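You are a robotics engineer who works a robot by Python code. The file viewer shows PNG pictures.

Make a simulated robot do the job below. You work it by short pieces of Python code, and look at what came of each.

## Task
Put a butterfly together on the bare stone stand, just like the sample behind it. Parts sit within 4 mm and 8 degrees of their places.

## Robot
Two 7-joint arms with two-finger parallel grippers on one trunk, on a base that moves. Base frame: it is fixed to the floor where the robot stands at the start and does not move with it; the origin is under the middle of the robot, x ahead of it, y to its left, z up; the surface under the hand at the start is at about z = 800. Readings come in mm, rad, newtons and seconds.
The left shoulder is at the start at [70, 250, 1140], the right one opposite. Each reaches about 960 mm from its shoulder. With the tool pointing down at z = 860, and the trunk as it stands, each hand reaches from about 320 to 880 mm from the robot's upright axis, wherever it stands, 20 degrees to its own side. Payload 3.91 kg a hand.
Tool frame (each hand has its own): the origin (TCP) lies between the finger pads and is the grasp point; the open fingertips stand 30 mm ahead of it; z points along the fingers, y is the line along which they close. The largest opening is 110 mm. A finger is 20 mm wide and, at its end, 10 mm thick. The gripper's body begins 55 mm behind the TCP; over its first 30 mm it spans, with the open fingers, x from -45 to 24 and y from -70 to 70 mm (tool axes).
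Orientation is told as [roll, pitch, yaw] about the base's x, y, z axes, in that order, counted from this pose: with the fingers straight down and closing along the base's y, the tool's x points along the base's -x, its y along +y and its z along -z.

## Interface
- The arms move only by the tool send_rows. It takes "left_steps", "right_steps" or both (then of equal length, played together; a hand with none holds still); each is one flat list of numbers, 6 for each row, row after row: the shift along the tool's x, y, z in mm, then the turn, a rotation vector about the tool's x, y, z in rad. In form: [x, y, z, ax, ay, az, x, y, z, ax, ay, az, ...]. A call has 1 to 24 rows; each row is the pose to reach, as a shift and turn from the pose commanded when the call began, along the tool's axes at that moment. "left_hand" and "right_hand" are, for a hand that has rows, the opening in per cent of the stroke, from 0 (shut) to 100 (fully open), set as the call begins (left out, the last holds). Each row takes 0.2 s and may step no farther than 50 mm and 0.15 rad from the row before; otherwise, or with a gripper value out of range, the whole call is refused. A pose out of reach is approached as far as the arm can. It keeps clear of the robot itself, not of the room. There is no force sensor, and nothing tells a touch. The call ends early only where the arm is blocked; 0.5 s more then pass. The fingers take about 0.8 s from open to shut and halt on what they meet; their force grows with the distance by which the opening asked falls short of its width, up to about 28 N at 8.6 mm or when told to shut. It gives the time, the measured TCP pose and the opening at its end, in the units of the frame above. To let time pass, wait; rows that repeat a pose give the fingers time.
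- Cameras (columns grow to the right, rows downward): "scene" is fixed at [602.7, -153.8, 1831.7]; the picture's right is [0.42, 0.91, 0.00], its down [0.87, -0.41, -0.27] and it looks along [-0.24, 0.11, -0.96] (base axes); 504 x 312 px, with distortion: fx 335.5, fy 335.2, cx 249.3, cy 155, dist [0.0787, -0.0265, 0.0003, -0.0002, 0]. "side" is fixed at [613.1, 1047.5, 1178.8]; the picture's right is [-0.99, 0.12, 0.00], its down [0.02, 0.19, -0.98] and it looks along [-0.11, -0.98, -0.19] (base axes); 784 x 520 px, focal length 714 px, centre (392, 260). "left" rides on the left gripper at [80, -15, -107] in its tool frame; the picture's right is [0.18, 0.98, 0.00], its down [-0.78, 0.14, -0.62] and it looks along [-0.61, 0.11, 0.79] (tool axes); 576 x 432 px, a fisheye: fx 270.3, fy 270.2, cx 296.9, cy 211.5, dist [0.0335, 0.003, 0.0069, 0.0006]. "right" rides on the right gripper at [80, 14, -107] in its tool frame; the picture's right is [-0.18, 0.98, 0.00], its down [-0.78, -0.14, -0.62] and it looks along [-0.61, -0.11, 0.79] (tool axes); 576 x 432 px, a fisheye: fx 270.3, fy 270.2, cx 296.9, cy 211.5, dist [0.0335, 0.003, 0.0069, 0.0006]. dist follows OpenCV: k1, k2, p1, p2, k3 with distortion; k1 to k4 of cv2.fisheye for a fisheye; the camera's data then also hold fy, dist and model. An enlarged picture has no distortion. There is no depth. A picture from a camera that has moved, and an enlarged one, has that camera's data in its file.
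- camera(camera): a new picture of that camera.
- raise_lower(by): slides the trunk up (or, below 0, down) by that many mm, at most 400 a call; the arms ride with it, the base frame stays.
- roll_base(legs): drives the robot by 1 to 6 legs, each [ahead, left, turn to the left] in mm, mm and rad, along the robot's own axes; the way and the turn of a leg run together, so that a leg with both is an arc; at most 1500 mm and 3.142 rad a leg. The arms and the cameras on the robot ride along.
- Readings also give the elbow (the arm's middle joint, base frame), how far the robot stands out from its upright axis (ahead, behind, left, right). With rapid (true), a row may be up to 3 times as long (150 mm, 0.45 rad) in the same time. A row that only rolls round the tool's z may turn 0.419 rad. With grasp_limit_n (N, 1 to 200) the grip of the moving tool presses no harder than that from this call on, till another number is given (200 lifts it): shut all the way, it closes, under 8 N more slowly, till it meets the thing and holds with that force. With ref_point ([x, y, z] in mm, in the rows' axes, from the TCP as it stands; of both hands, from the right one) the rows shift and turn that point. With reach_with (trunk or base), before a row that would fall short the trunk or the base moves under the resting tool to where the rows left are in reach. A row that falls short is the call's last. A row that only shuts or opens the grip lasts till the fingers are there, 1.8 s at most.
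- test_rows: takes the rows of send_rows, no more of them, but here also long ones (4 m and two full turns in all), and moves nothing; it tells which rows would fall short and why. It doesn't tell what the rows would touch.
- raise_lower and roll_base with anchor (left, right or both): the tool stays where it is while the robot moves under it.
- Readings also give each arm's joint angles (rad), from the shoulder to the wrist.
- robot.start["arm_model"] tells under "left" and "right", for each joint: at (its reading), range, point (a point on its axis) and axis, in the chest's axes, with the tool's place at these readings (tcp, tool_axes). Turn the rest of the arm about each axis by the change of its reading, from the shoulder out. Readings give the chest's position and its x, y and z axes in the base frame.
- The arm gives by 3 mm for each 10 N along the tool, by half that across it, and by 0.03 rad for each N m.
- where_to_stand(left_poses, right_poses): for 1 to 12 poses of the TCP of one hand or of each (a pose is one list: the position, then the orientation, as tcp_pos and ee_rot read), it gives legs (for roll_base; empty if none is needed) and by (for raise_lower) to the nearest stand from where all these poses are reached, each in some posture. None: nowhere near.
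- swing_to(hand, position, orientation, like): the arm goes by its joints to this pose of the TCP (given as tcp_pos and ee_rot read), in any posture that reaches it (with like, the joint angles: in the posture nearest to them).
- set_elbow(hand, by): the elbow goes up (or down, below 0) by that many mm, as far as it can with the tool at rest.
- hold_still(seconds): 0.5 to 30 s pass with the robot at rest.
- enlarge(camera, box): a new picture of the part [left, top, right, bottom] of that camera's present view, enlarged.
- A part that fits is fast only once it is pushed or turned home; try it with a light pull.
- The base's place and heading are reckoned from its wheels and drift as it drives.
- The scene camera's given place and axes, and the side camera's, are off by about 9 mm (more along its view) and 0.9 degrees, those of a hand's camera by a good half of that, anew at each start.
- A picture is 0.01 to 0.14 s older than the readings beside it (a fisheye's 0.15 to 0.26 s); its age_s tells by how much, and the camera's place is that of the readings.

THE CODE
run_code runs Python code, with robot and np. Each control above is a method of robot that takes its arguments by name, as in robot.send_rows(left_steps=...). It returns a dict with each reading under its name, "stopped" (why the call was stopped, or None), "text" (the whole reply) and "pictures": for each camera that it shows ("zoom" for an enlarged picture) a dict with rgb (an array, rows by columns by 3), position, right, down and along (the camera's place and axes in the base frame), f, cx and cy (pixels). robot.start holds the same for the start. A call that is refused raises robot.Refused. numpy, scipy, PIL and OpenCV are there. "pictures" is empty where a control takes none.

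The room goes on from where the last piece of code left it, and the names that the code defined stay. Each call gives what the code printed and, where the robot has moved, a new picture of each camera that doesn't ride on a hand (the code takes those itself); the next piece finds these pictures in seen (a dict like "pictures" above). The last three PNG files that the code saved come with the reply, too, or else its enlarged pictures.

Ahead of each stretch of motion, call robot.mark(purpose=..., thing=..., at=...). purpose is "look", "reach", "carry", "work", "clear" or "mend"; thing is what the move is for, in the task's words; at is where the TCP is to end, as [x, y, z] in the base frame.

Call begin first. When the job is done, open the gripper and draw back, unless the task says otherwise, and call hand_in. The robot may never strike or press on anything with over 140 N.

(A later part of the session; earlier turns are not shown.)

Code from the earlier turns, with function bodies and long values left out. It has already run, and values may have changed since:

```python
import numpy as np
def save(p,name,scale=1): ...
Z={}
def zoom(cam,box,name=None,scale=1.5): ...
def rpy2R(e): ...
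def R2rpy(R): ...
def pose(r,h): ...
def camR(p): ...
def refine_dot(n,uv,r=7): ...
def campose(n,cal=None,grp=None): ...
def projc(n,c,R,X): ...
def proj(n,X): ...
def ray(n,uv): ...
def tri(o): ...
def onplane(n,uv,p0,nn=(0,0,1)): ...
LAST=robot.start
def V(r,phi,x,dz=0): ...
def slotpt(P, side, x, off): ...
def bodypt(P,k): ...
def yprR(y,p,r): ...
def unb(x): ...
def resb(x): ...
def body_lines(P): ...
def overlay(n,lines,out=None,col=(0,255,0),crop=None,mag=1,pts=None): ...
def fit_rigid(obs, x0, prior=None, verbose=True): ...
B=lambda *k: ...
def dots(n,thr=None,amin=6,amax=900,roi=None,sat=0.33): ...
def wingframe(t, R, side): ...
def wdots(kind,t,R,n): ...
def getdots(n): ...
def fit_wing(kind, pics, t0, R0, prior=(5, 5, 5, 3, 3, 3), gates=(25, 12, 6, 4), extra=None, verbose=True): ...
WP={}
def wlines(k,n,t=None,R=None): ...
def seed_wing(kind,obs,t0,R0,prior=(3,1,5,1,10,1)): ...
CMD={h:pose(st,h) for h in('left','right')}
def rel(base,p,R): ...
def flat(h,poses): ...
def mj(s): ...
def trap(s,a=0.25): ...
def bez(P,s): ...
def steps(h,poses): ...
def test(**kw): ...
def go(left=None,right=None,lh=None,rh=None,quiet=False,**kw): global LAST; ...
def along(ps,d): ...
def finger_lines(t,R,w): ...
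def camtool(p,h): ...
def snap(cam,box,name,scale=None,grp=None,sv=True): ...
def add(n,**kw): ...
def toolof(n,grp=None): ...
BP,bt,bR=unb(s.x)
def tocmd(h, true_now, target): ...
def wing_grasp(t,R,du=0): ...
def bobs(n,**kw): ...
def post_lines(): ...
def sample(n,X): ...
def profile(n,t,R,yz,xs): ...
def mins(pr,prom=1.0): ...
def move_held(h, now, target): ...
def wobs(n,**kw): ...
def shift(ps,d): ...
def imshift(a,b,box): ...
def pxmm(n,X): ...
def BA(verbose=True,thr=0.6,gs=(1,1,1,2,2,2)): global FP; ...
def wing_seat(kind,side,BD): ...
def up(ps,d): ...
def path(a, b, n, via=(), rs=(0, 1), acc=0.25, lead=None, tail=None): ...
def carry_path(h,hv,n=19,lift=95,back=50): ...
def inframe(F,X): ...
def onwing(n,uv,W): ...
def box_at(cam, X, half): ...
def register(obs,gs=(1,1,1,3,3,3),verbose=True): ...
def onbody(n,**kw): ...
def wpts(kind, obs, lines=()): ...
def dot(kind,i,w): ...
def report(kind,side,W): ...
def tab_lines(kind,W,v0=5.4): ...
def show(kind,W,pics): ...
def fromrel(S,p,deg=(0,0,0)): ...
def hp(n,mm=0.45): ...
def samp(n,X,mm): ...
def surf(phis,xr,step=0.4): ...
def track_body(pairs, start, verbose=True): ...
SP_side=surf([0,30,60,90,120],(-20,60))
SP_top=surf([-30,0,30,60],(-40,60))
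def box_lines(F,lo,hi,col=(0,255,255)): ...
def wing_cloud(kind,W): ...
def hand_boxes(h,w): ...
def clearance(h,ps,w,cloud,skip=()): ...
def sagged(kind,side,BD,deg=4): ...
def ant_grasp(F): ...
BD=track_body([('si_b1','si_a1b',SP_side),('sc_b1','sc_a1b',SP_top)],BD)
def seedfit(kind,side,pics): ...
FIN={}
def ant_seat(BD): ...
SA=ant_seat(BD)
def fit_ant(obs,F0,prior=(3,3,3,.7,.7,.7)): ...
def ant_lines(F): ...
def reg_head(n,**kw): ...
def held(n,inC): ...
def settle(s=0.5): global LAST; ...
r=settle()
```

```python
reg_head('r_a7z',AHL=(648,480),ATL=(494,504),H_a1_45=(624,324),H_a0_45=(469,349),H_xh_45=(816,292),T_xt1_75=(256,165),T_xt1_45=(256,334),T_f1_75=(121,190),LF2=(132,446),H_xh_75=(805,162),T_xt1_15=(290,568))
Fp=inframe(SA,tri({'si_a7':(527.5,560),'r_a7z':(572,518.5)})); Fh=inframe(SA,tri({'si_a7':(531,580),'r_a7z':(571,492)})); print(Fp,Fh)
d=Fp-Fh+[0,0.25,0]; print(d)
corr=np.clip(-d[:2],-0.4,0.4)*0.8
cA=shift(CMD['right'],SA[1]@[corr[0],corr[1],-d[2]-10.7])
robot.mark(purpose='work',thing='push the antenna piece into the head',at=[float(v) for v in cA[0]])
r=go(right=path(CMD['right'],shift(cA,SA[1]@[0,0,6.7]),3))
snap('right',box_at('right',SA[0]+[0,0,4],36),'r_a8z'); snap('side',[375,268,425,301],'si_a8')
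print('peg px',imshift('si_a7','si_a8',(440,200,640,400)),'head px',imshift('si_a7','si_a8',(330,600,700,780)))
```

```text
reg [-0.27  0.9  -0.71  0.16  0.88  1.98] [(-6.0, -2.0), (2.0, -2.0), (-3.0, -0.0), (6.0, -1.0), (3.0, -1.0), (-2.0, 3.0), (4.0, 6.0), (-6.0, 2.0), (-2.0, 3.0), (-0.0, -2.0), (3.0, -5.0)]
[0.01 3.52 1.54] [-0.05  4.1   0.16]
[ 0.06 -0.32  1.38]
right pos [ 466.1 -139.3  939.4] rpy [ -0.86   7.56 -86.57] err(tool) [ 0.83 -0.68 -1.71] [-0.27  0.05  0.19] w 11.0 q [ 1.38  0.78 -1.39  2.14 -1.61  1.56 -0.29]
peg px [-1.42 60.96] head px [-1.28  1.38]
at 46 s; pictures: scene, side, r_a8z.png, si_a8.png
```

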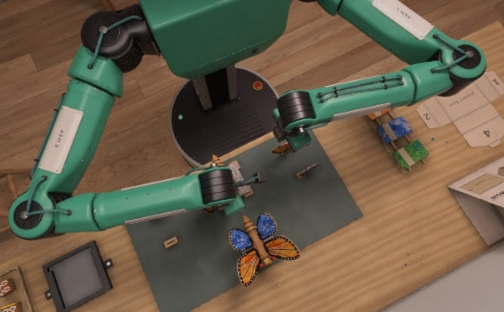

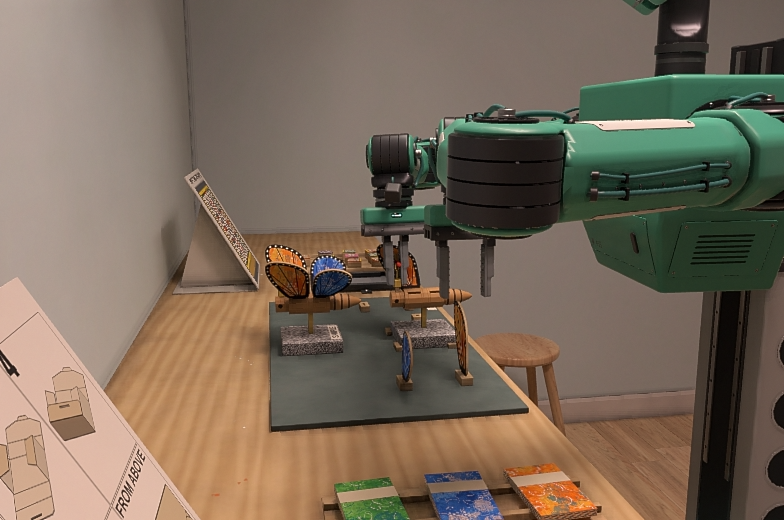

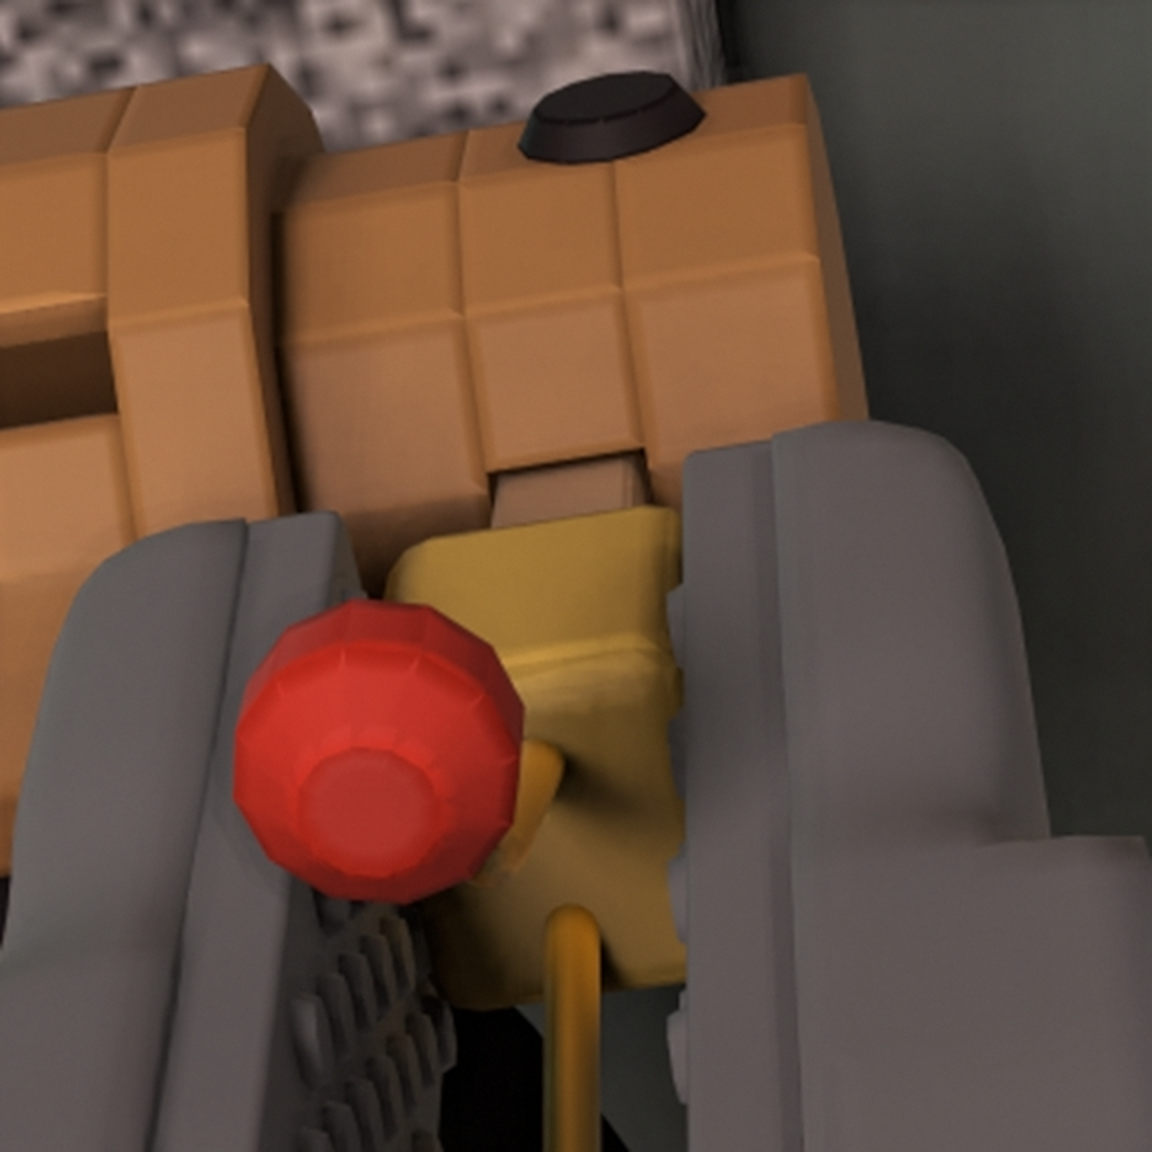

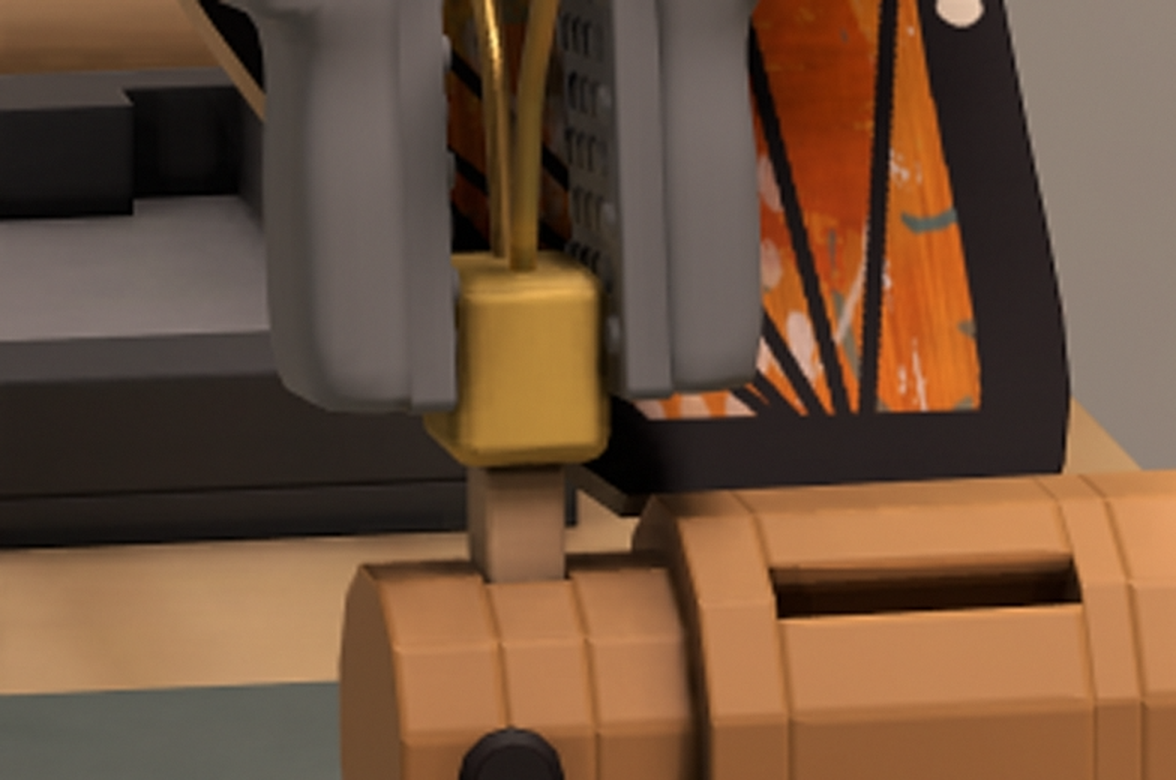

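```python
r=go(right=path(CMD['right'],shift(cA,SA[1]@[0,0,-3.8]),4))
snap('side',[375,268,425,301],'si_a9'); snap('side',[265,282,315,315],'si_sa')
print('peg px',imshift('si_a8','si_a9',(440,200,640,400)),'head px',imshift('si_a7','si_a9',(330,600,700,780)))
```

```text
right pos [ 466.8 -138.   929.1] rpy [ -0.86   7.45 -86.52] err(tool) [ 1.53  0.15 -1.82] [-0.26 -0.07  0.14] w 11.0 q [ 1.36  0.78 -1.4   2.13 -1.63  1.55 -0.29]
peg px [ -6.77 129.27] head px [-7.44 29.19]
at 47 s; pictures: scene, side, si_a9.png, si_sa.png
```

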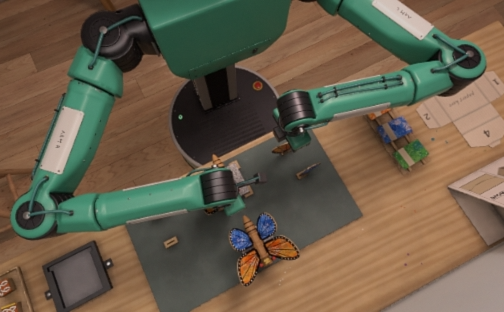

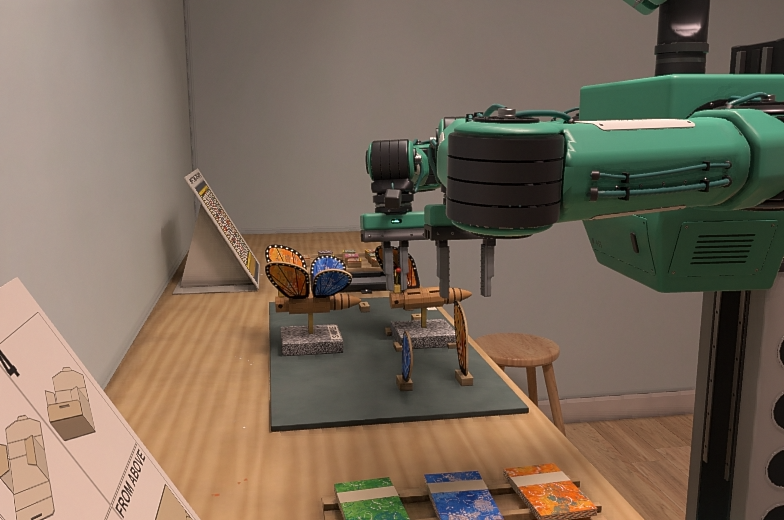

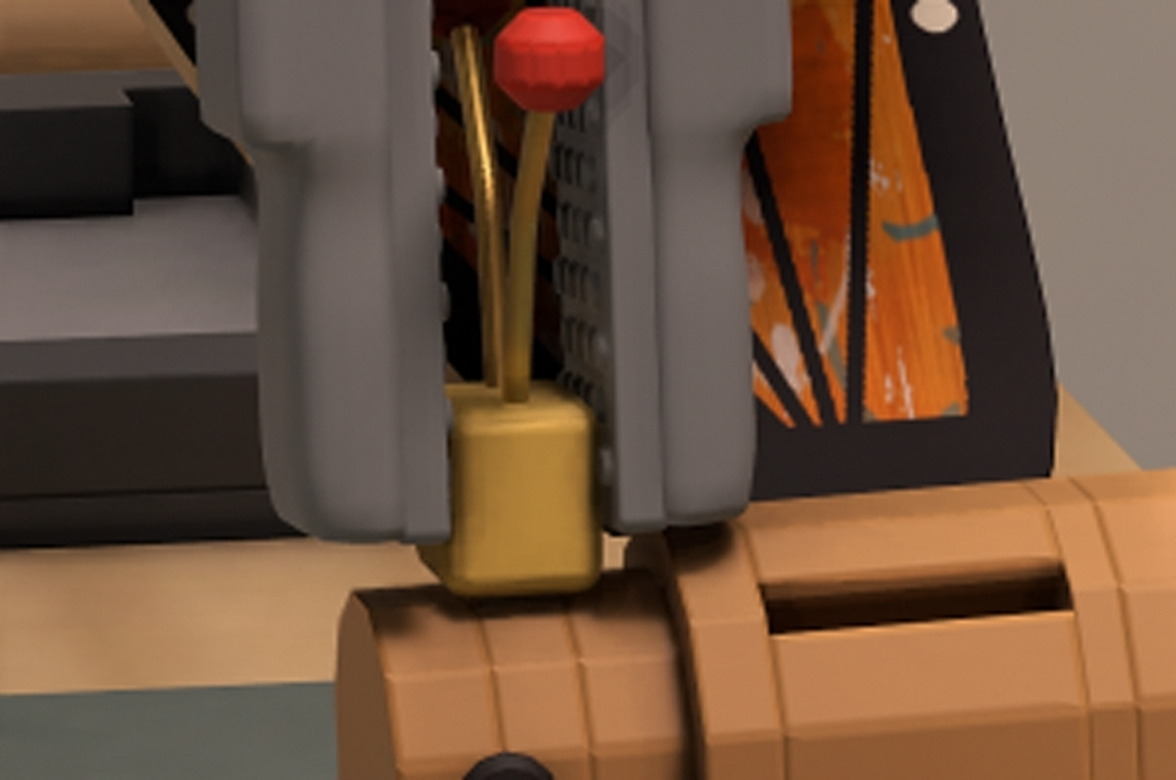

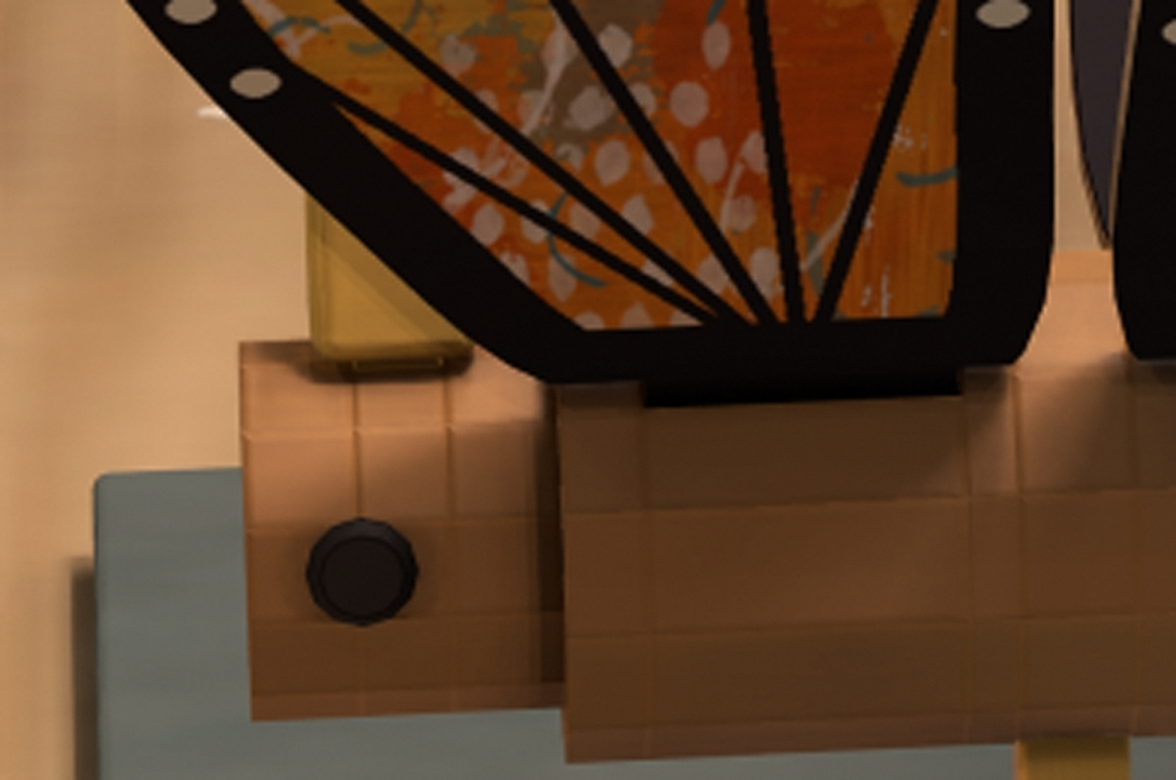

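```python
def ant_cloud(F):
    pts=[[0,s*y,z] for s in(1,-1) for y,z in((3,15),(5,22),(8,29),(13,36),(18,42.7),(21.5,42.7),(18,46.5))]+[[x,s*18,42.7] for s in(1,-1) for x in(-3.8,3.8)]+[[x,y,15] for x in(-5.6,5.6) for y in(-6.5,6.5)]
    return F[0]+np.array(pts,float)@F[1].T
gRB=wing_grasp(*WP['RB']); hRB=along(gRB,-58)
a=shift(cA,[0,0,-1.5])
P=[shift(cA,[0,0,-2.8]),a]+path(a,hRB,14,via=[[455,-150,1035],[405,-270,1040],hRB[0]+[0,0,45]],rs=(0.3,0.95),acc=0.25,lead=-a[1][:,2]*42)
cloud=np.r_[wing_cloud('O',FIN['RO']),wing_cloud('B',WP['RB']),ant_cloud(SA)]
print(steps('right',P),[clearance('right',p,21,cloud) for p in P]); print(clearance('right',gRB,21,np.r_[wing_cloud('O',FIN['RO']),ant_cloud(SA)]))
robot.mark(purpose='clear',thing='antenna piece',at=[float(v) for v in hRB[0]])
r=go(right=P+[P[-1]],rh=19)
snap('right',[190,50,370,240],'r_rb1'); snap('side',[365,232,475,318],'si_b2'); snap('scene',[195,165,257,216],'sc_b2')
```

```text
(np.float64(29.00850258962277), 0.02547651922087809) [('tip-1', 2.1), ('tip-1', 3.0), ('tip-1', 4.1), ('tip-1', 6.6), ('tip-1', 6.6), ('tip1', 21.4), ('tip1', 37.7), ('tip1', 26.9), ('tip1', 29.1), ('tip1', 38.6), ('tip1', 59.5), ('tip-1', 70.7), ('tip-1', 52.3), ('tip1', 35.0), ('tip-1', 23.8), ('tip-1', 20.2)]
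('cam', 20.7)
right pos [ 417.1 -344.2  943. ] rpy [  0.46  -3.5  -86.63] err(tool) [-1.18  1.67 -0.26] [-0.06 -0.23 -0.06] w 20.8 q [ 1.34  1.3  -1.34  2.31 -1.66  1.66 -0.64]
at 50 s; pictures: scene, side, r_rb1.png, si_b2.png, sc_b2.png
```

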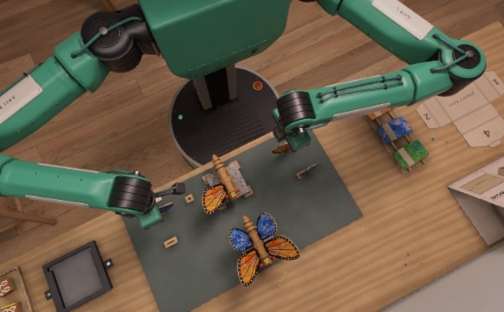

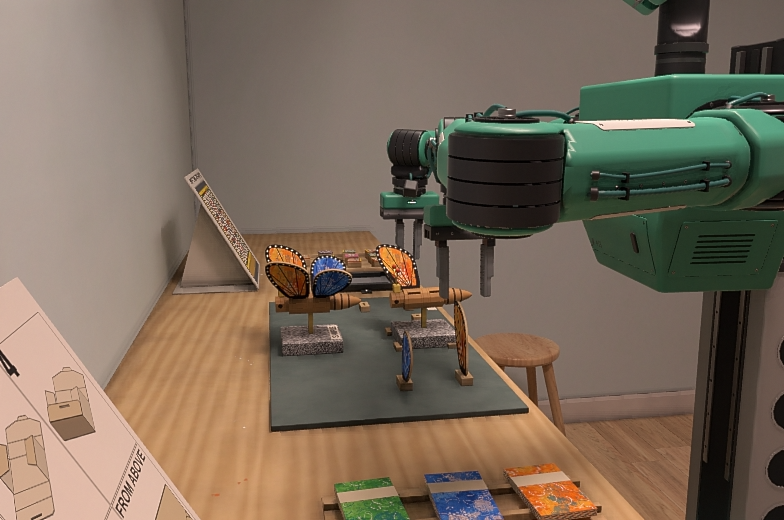

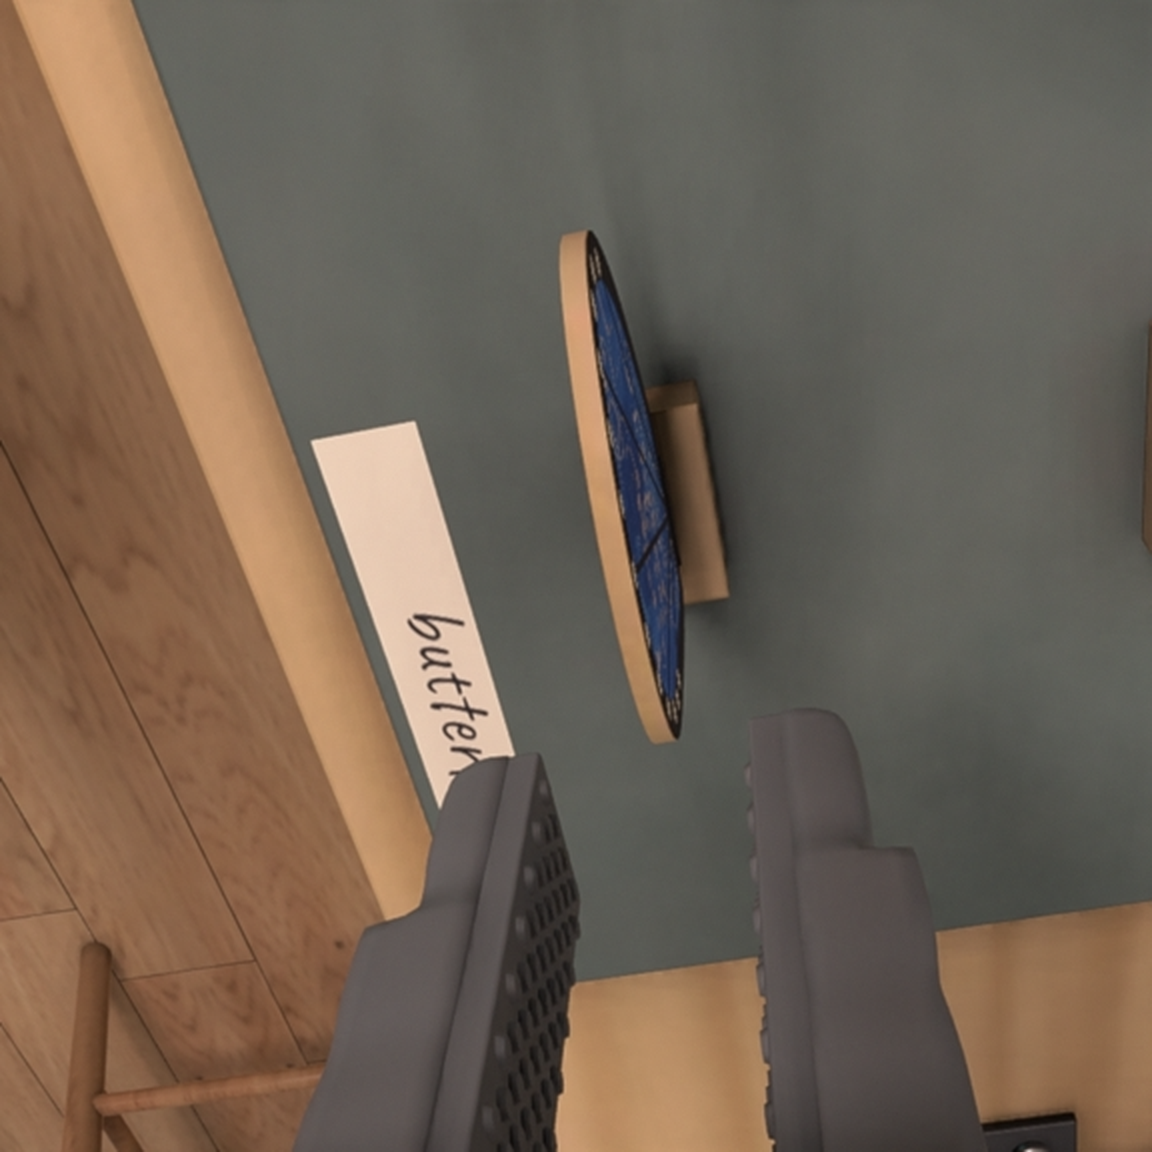

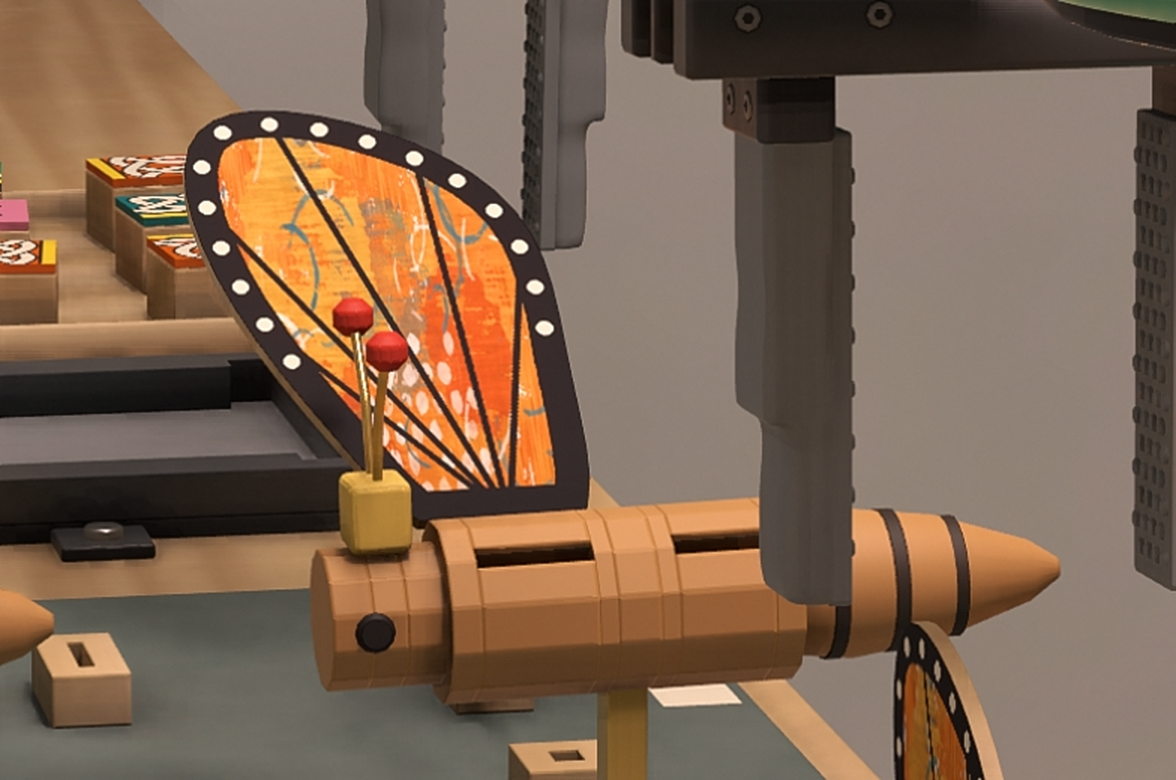

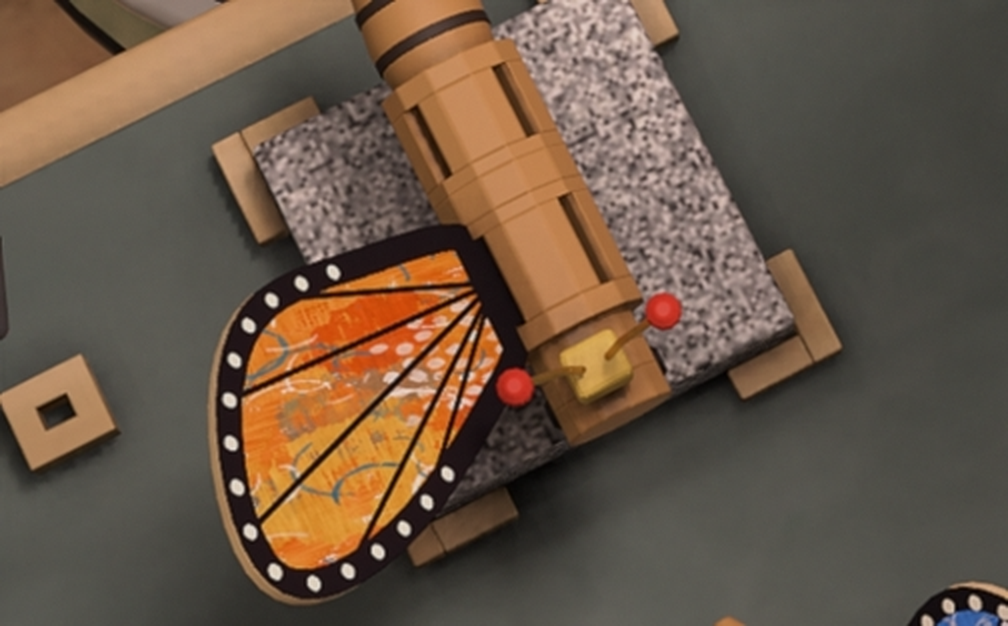

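```python
BD=track_body([('si_b1','si_b2',SP_side),('sc_b1','sc_b2',SP_top)],(BD[0],yprR(4,1.8,2.5)))
FIN['RO']=seedfit('O',-1,['si_b2','sc_b2']); report('O',-1,FIN['RO'])
SA=ant_seat(BD); print('balls',[inframe(SA,tri(o)) for o in({'si_b2':(387,351),'sc_b2':(663,311)},{'si_b2':(353,315),'sc_b2':(515,386)})])
register(wobs('r_rb1',RBc=(698,401),RBd=(729,597),lab1=(415,421),lab2=(310,440)),gs=(1,1,1,1.5,1.5,1.5))
overlay('r_rb1',wlines('RB','r_rb1'))
for n in('si_b2','sc_b2'): overlay(n,[BD[0]+l@BD[1].T for l in body_lines(BP)])
T=toolof('r_rb1'); e=rel(T,*gRB); print('grasp in tool',e[:3],np.degrees(e[3:]))
```

```text
body [ 418.21 -136.22  882.08] [3.31 1.8  3.04]
O t [ 437.8  -134.81  881.89] ypr [ 2.84  0.99 46.1 ] dx [ 0.68  0.5   0.1   1.08 -0.9   0.25]
    si_b2 16 mean [-1.66  0.15] rms 1.72
    sc_b2 16 mean [-0.33 -1.83] rms 1.88
origin [0.68 0.5  0.1 ] deg [ 1.08 -0.9   0.25] tip corners [array([-10.35,   0.36,   5.33]), array([11.54,  0.45,  5.67])]
balls [array([ 0.08, 19.53, 41.56]), array([  0.19, -16.3 ,  43.14])]
reg [-0.93 -0.01  1.22  0.1  -0.11 -1.3 ] [(0.0, 1.0), (0.0, 2.0), (0.0, -2.0), (-1.0, -1.0)]
grasp in tool [-0.02 -0.8  60.04] [ 0.09  0.04 -0.04]
at 50 s; pictures: ov_r_rb1.png, ov_si_b2.png, ov_sc_b2.png
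```

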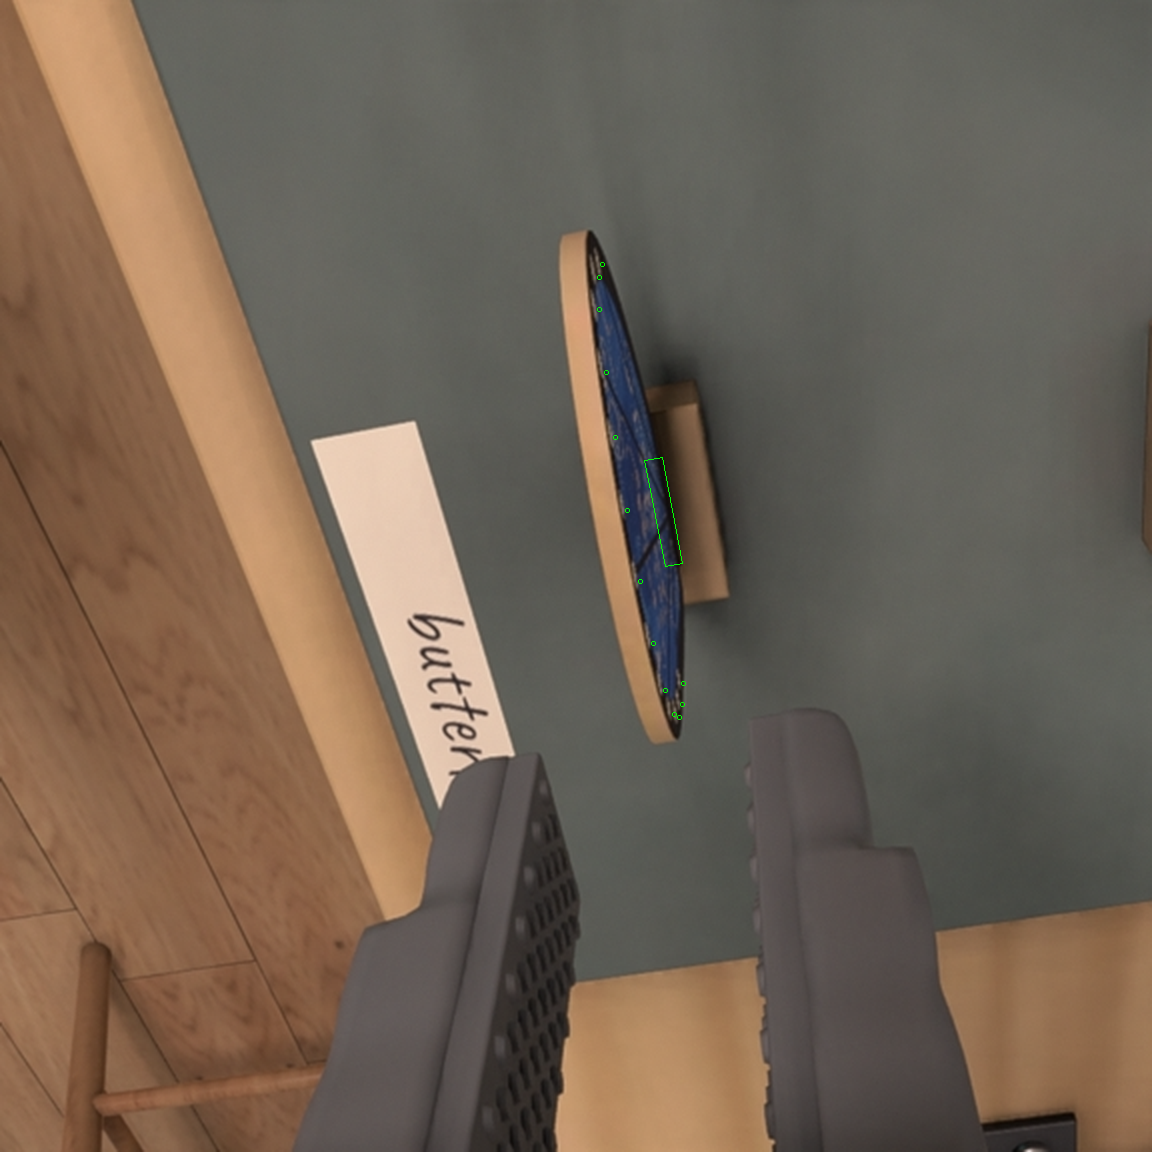

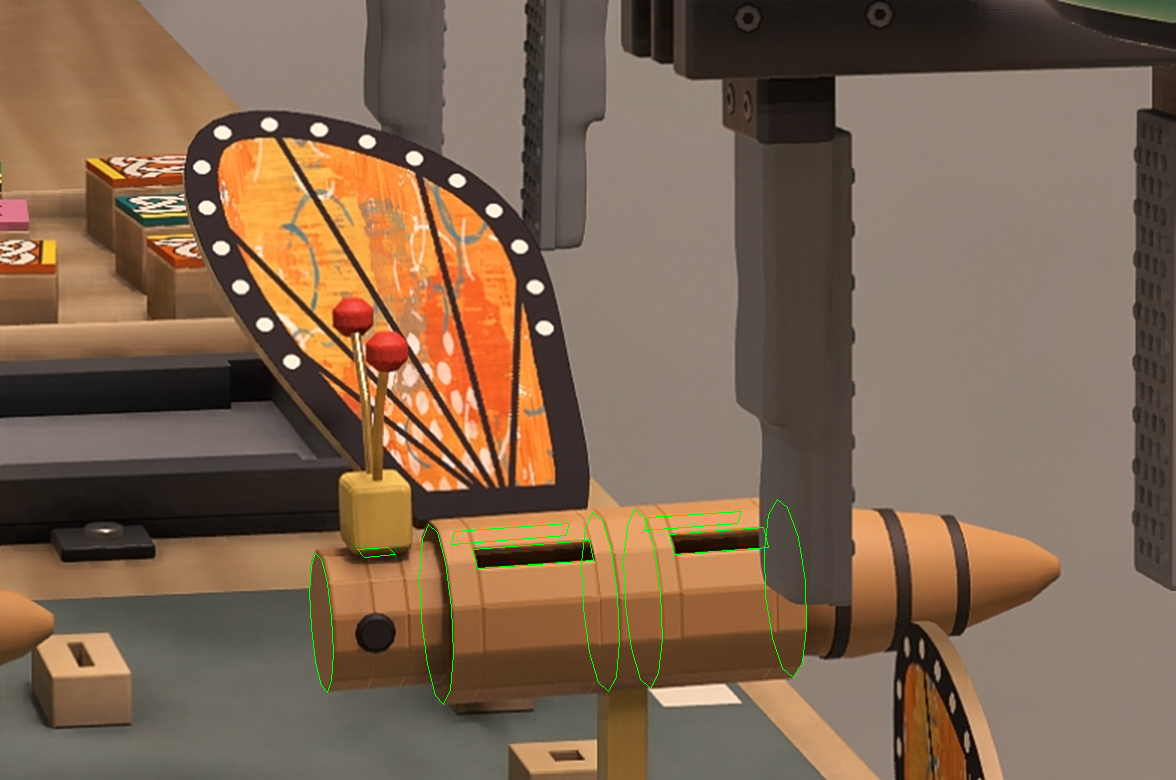

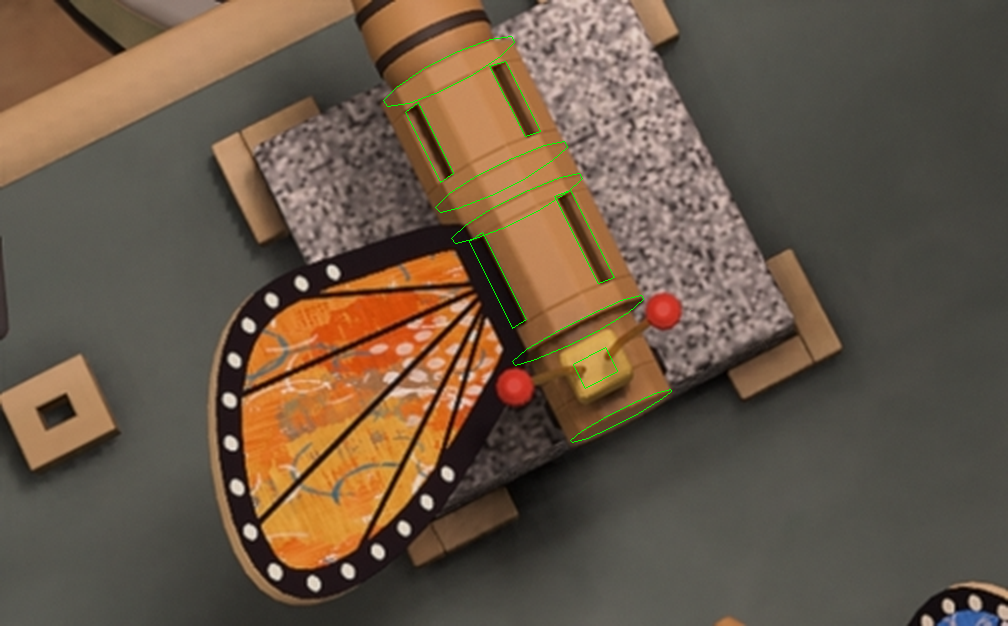

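```python
pv=WP['RB'][0]+WP['RB'][1]@[0,0,17]; Rn=yprR(-86.5,-3.35,0); WP['RB']=(pv-Rn@[0,0,17]-[0.1,0,0],Rn)
gRB=wing_grasp(*WP['RB'])
tg=tocmd('right',T,gRB)
robot.mark(purpose='reach',thing='right hind (blue) wing',at=[float(v) for v in tg[0]])
r=go(right=path(CMD['right'],tg,5),rh=15)
r=go(right=[CMD['right']],rh=0)
snap('right',[230,100,370,240],'r_rb2')
S=wing_seat('B',-1,BD); tgt=fromrel(S,[-0.5,0,19])
hv=move_held('right',WP['RB'],tgt); a=CMD['right']
P=path(a,hv,20,via=[a[0]+[-12,0,95],along(hv,-50)[0]+[-16,0,0]],rs=(0.19,0.94),acc=0.22,lead=np.array([0,0,20.]))
cloud=np.r_[wing_cloud('O',FIN['RO']),ant_cloud(SA),BD[0]+surf([-90,-60,-30,0,30],(-40,60),2)[::3]@BD[1].T]
wp=inframe(a,wing_cloud('B',WP['RB'])); wp=np.r_[wp,inframe(a,WP['RB'][0]+np.array([[-9,0,5.4],[9,0,5.4]])@WP['RB'][1].T)]
from scipy.spatial import cKDTree
kd=cKDTree(cloud)
print(steps('right',P),[(clearance('right',p,3,cloud)[1],round(float(kd.query(p[0]+wp@p[1].T)[0].min()),1)) for p in P])
r=test(right=P)
```

```text
right pos [ 416.1 -345.9  882.7] rpy [  0.17  -3.38 -86.46] err(tool) [ 0.57  0.5  -0.01] [-0.27 -0.07 -0.  ] w 16.9 q [ 1.23  1.3  -1.41  2.28 -1.79  1.54 -0.65]
right pos [ 415.9 -346.6  884.4] rpy [  0.    -3.21 -86.63] err(tool) [-0.21  0.25 -1.67] [-0.09  0.1   0.17] w 2.4 q [ 1.23  1.3  -1.41  2.28 -1.78  1.55 -0.65]
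(np.float64(13.04239982220034), 0.14036929077521854) [(21.3, 122.1), (24.2, 119.5), (29.7, 115.4), (38.7, 110.1), (53.7, 103.9), (73.5, 97.8), (87.1, 92.2), (86.8, 87.4), (89.0, 82.5), (79.1, 76.8), (66.7, 69.4), (56.0, 59.8), (44.0, 48.4), (31.5, 35.6), (21.0, 23.1), (15.8, 13.5), (13.8, 8.8), (11.7, 7.2), (10.5, 6.2), (10.0, 5.8)]
every row is in reach
at 52 s; pictures: scene, side, r_rb2.png
```

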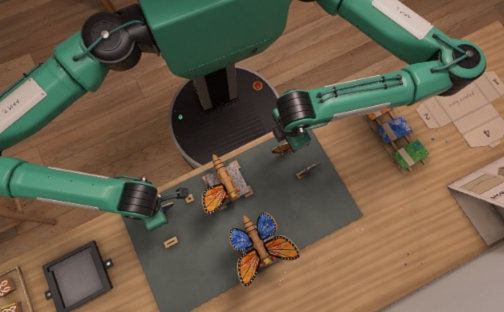

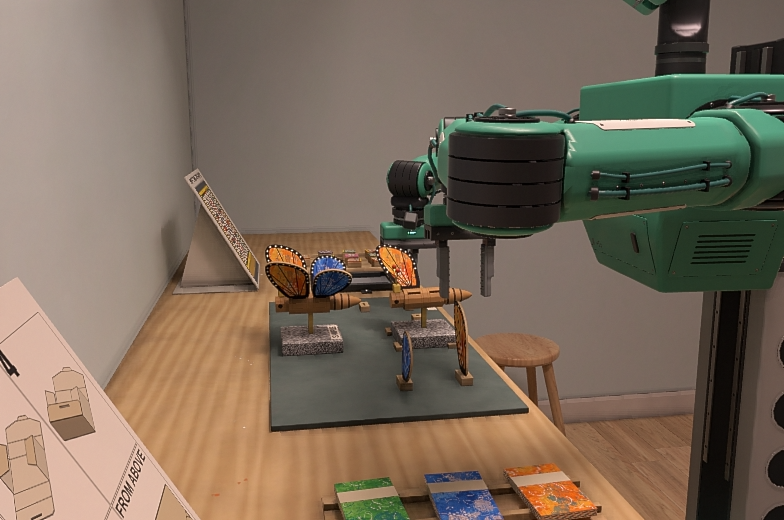

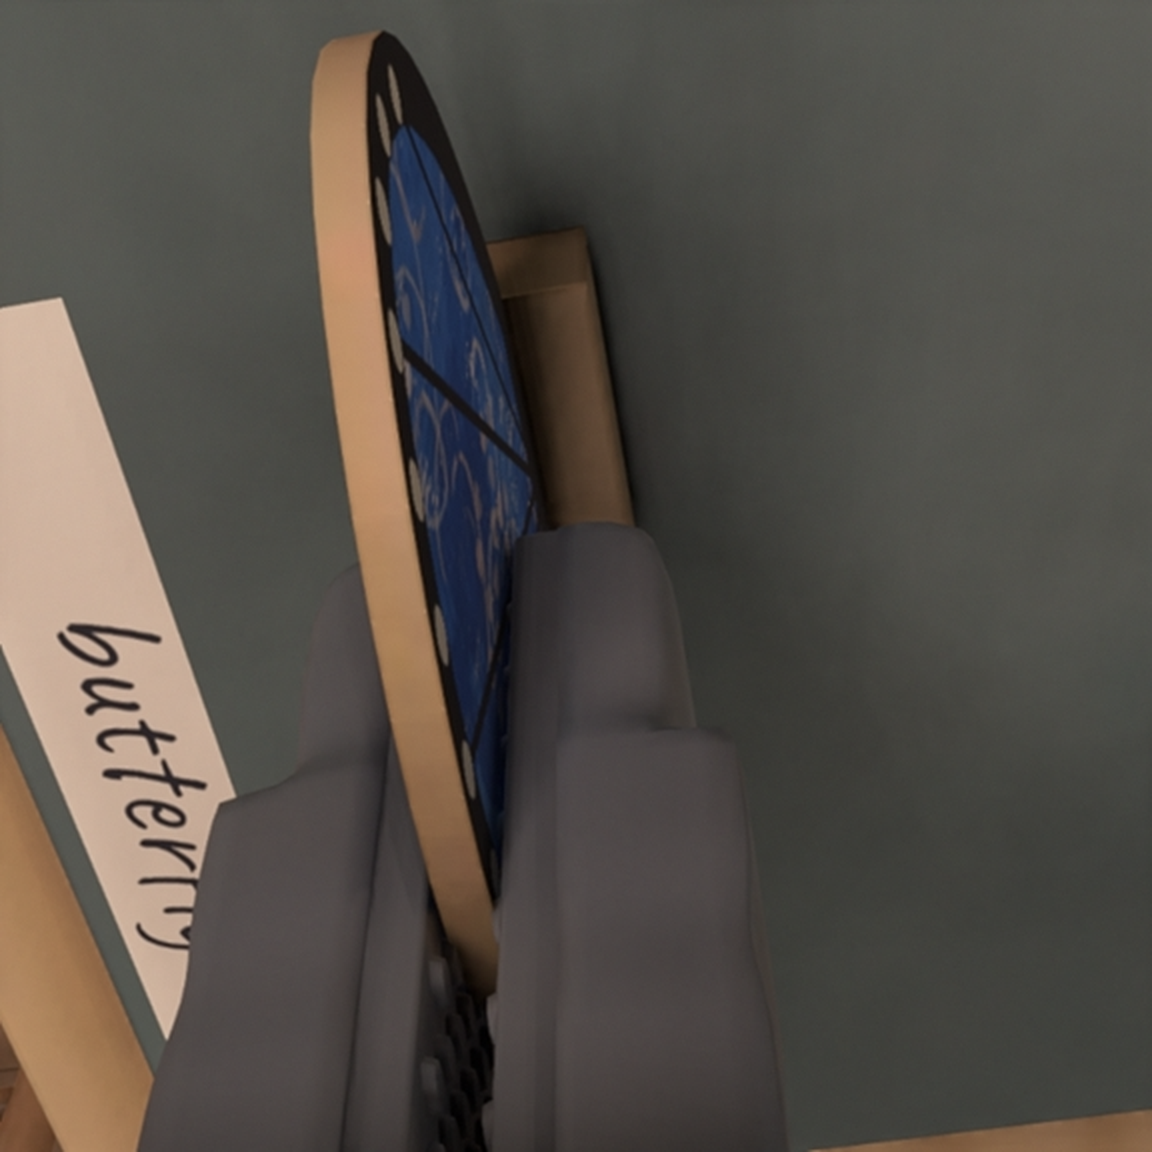

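```python
robot.mark(purpose='carry',thing='right hind (blue) wing to its slot',at=[float(v) for v in along(hv,19)[0]])
r=go(right=P+[P[-1]]*2)
snap('right',[225,70,375,220],'r_v1'); snap('right',box_at('right',tgt[0]+tgt[1]@[-3,0,8],40),'r_v1z')
snap('side',[380,240,480,312],'si_v1',sv=False); snap('scene',[185,158,250,205],'sc_v1',sv=False)
BD=track_body([('si_b1','si_v1',SP_side),('sc_b1','sc_v1',SP_top)],BD)
W1=fit_wing('B',['si_v1','sc_v1'],*tgt,prior=(3,3,3,.5,.5,.5),gates=(14,6,4))[:2]; report('B',-1,W1)
show('B',W1,['si_v1','sc_v1'])
```

```text
right pos [ 406.7 -207.4  952.9] rpy [45.03  1.55  3.38] err(tool) [ 0.5   0.68 -0.53] [-0.09 -0.17 -0.19] w 2.4 q [ 1.22  1.31 -1.34  2.28 -1.13  0.98 -2.42]
body [ 418.17 -136.27  881.94] [3.25 1.84 3.65]
B t [ 402.5  -151.03  894.51] ypr [ 3.23  1.85 45.04] dx [ 0.46 -1.38 -0.77  0.01 -0.02 -0.09]
    si_v1 4 mean [-1.13  0.04] rms 2.62
    sc_v1 5 mean [-0.03 -0.33] rms 1.02
origin [ 0.   -1.08 18.3 ] deg [-0.61 -0.   -0.02] tip corners [array([-9.  , -1.02, 23.7 ]), array([ 9.  , -1.02, 23.71])]
at 57 s; pictures: scene, side, r_v1z.png, ov_si_v1.png, ov_sc_v1.png
```

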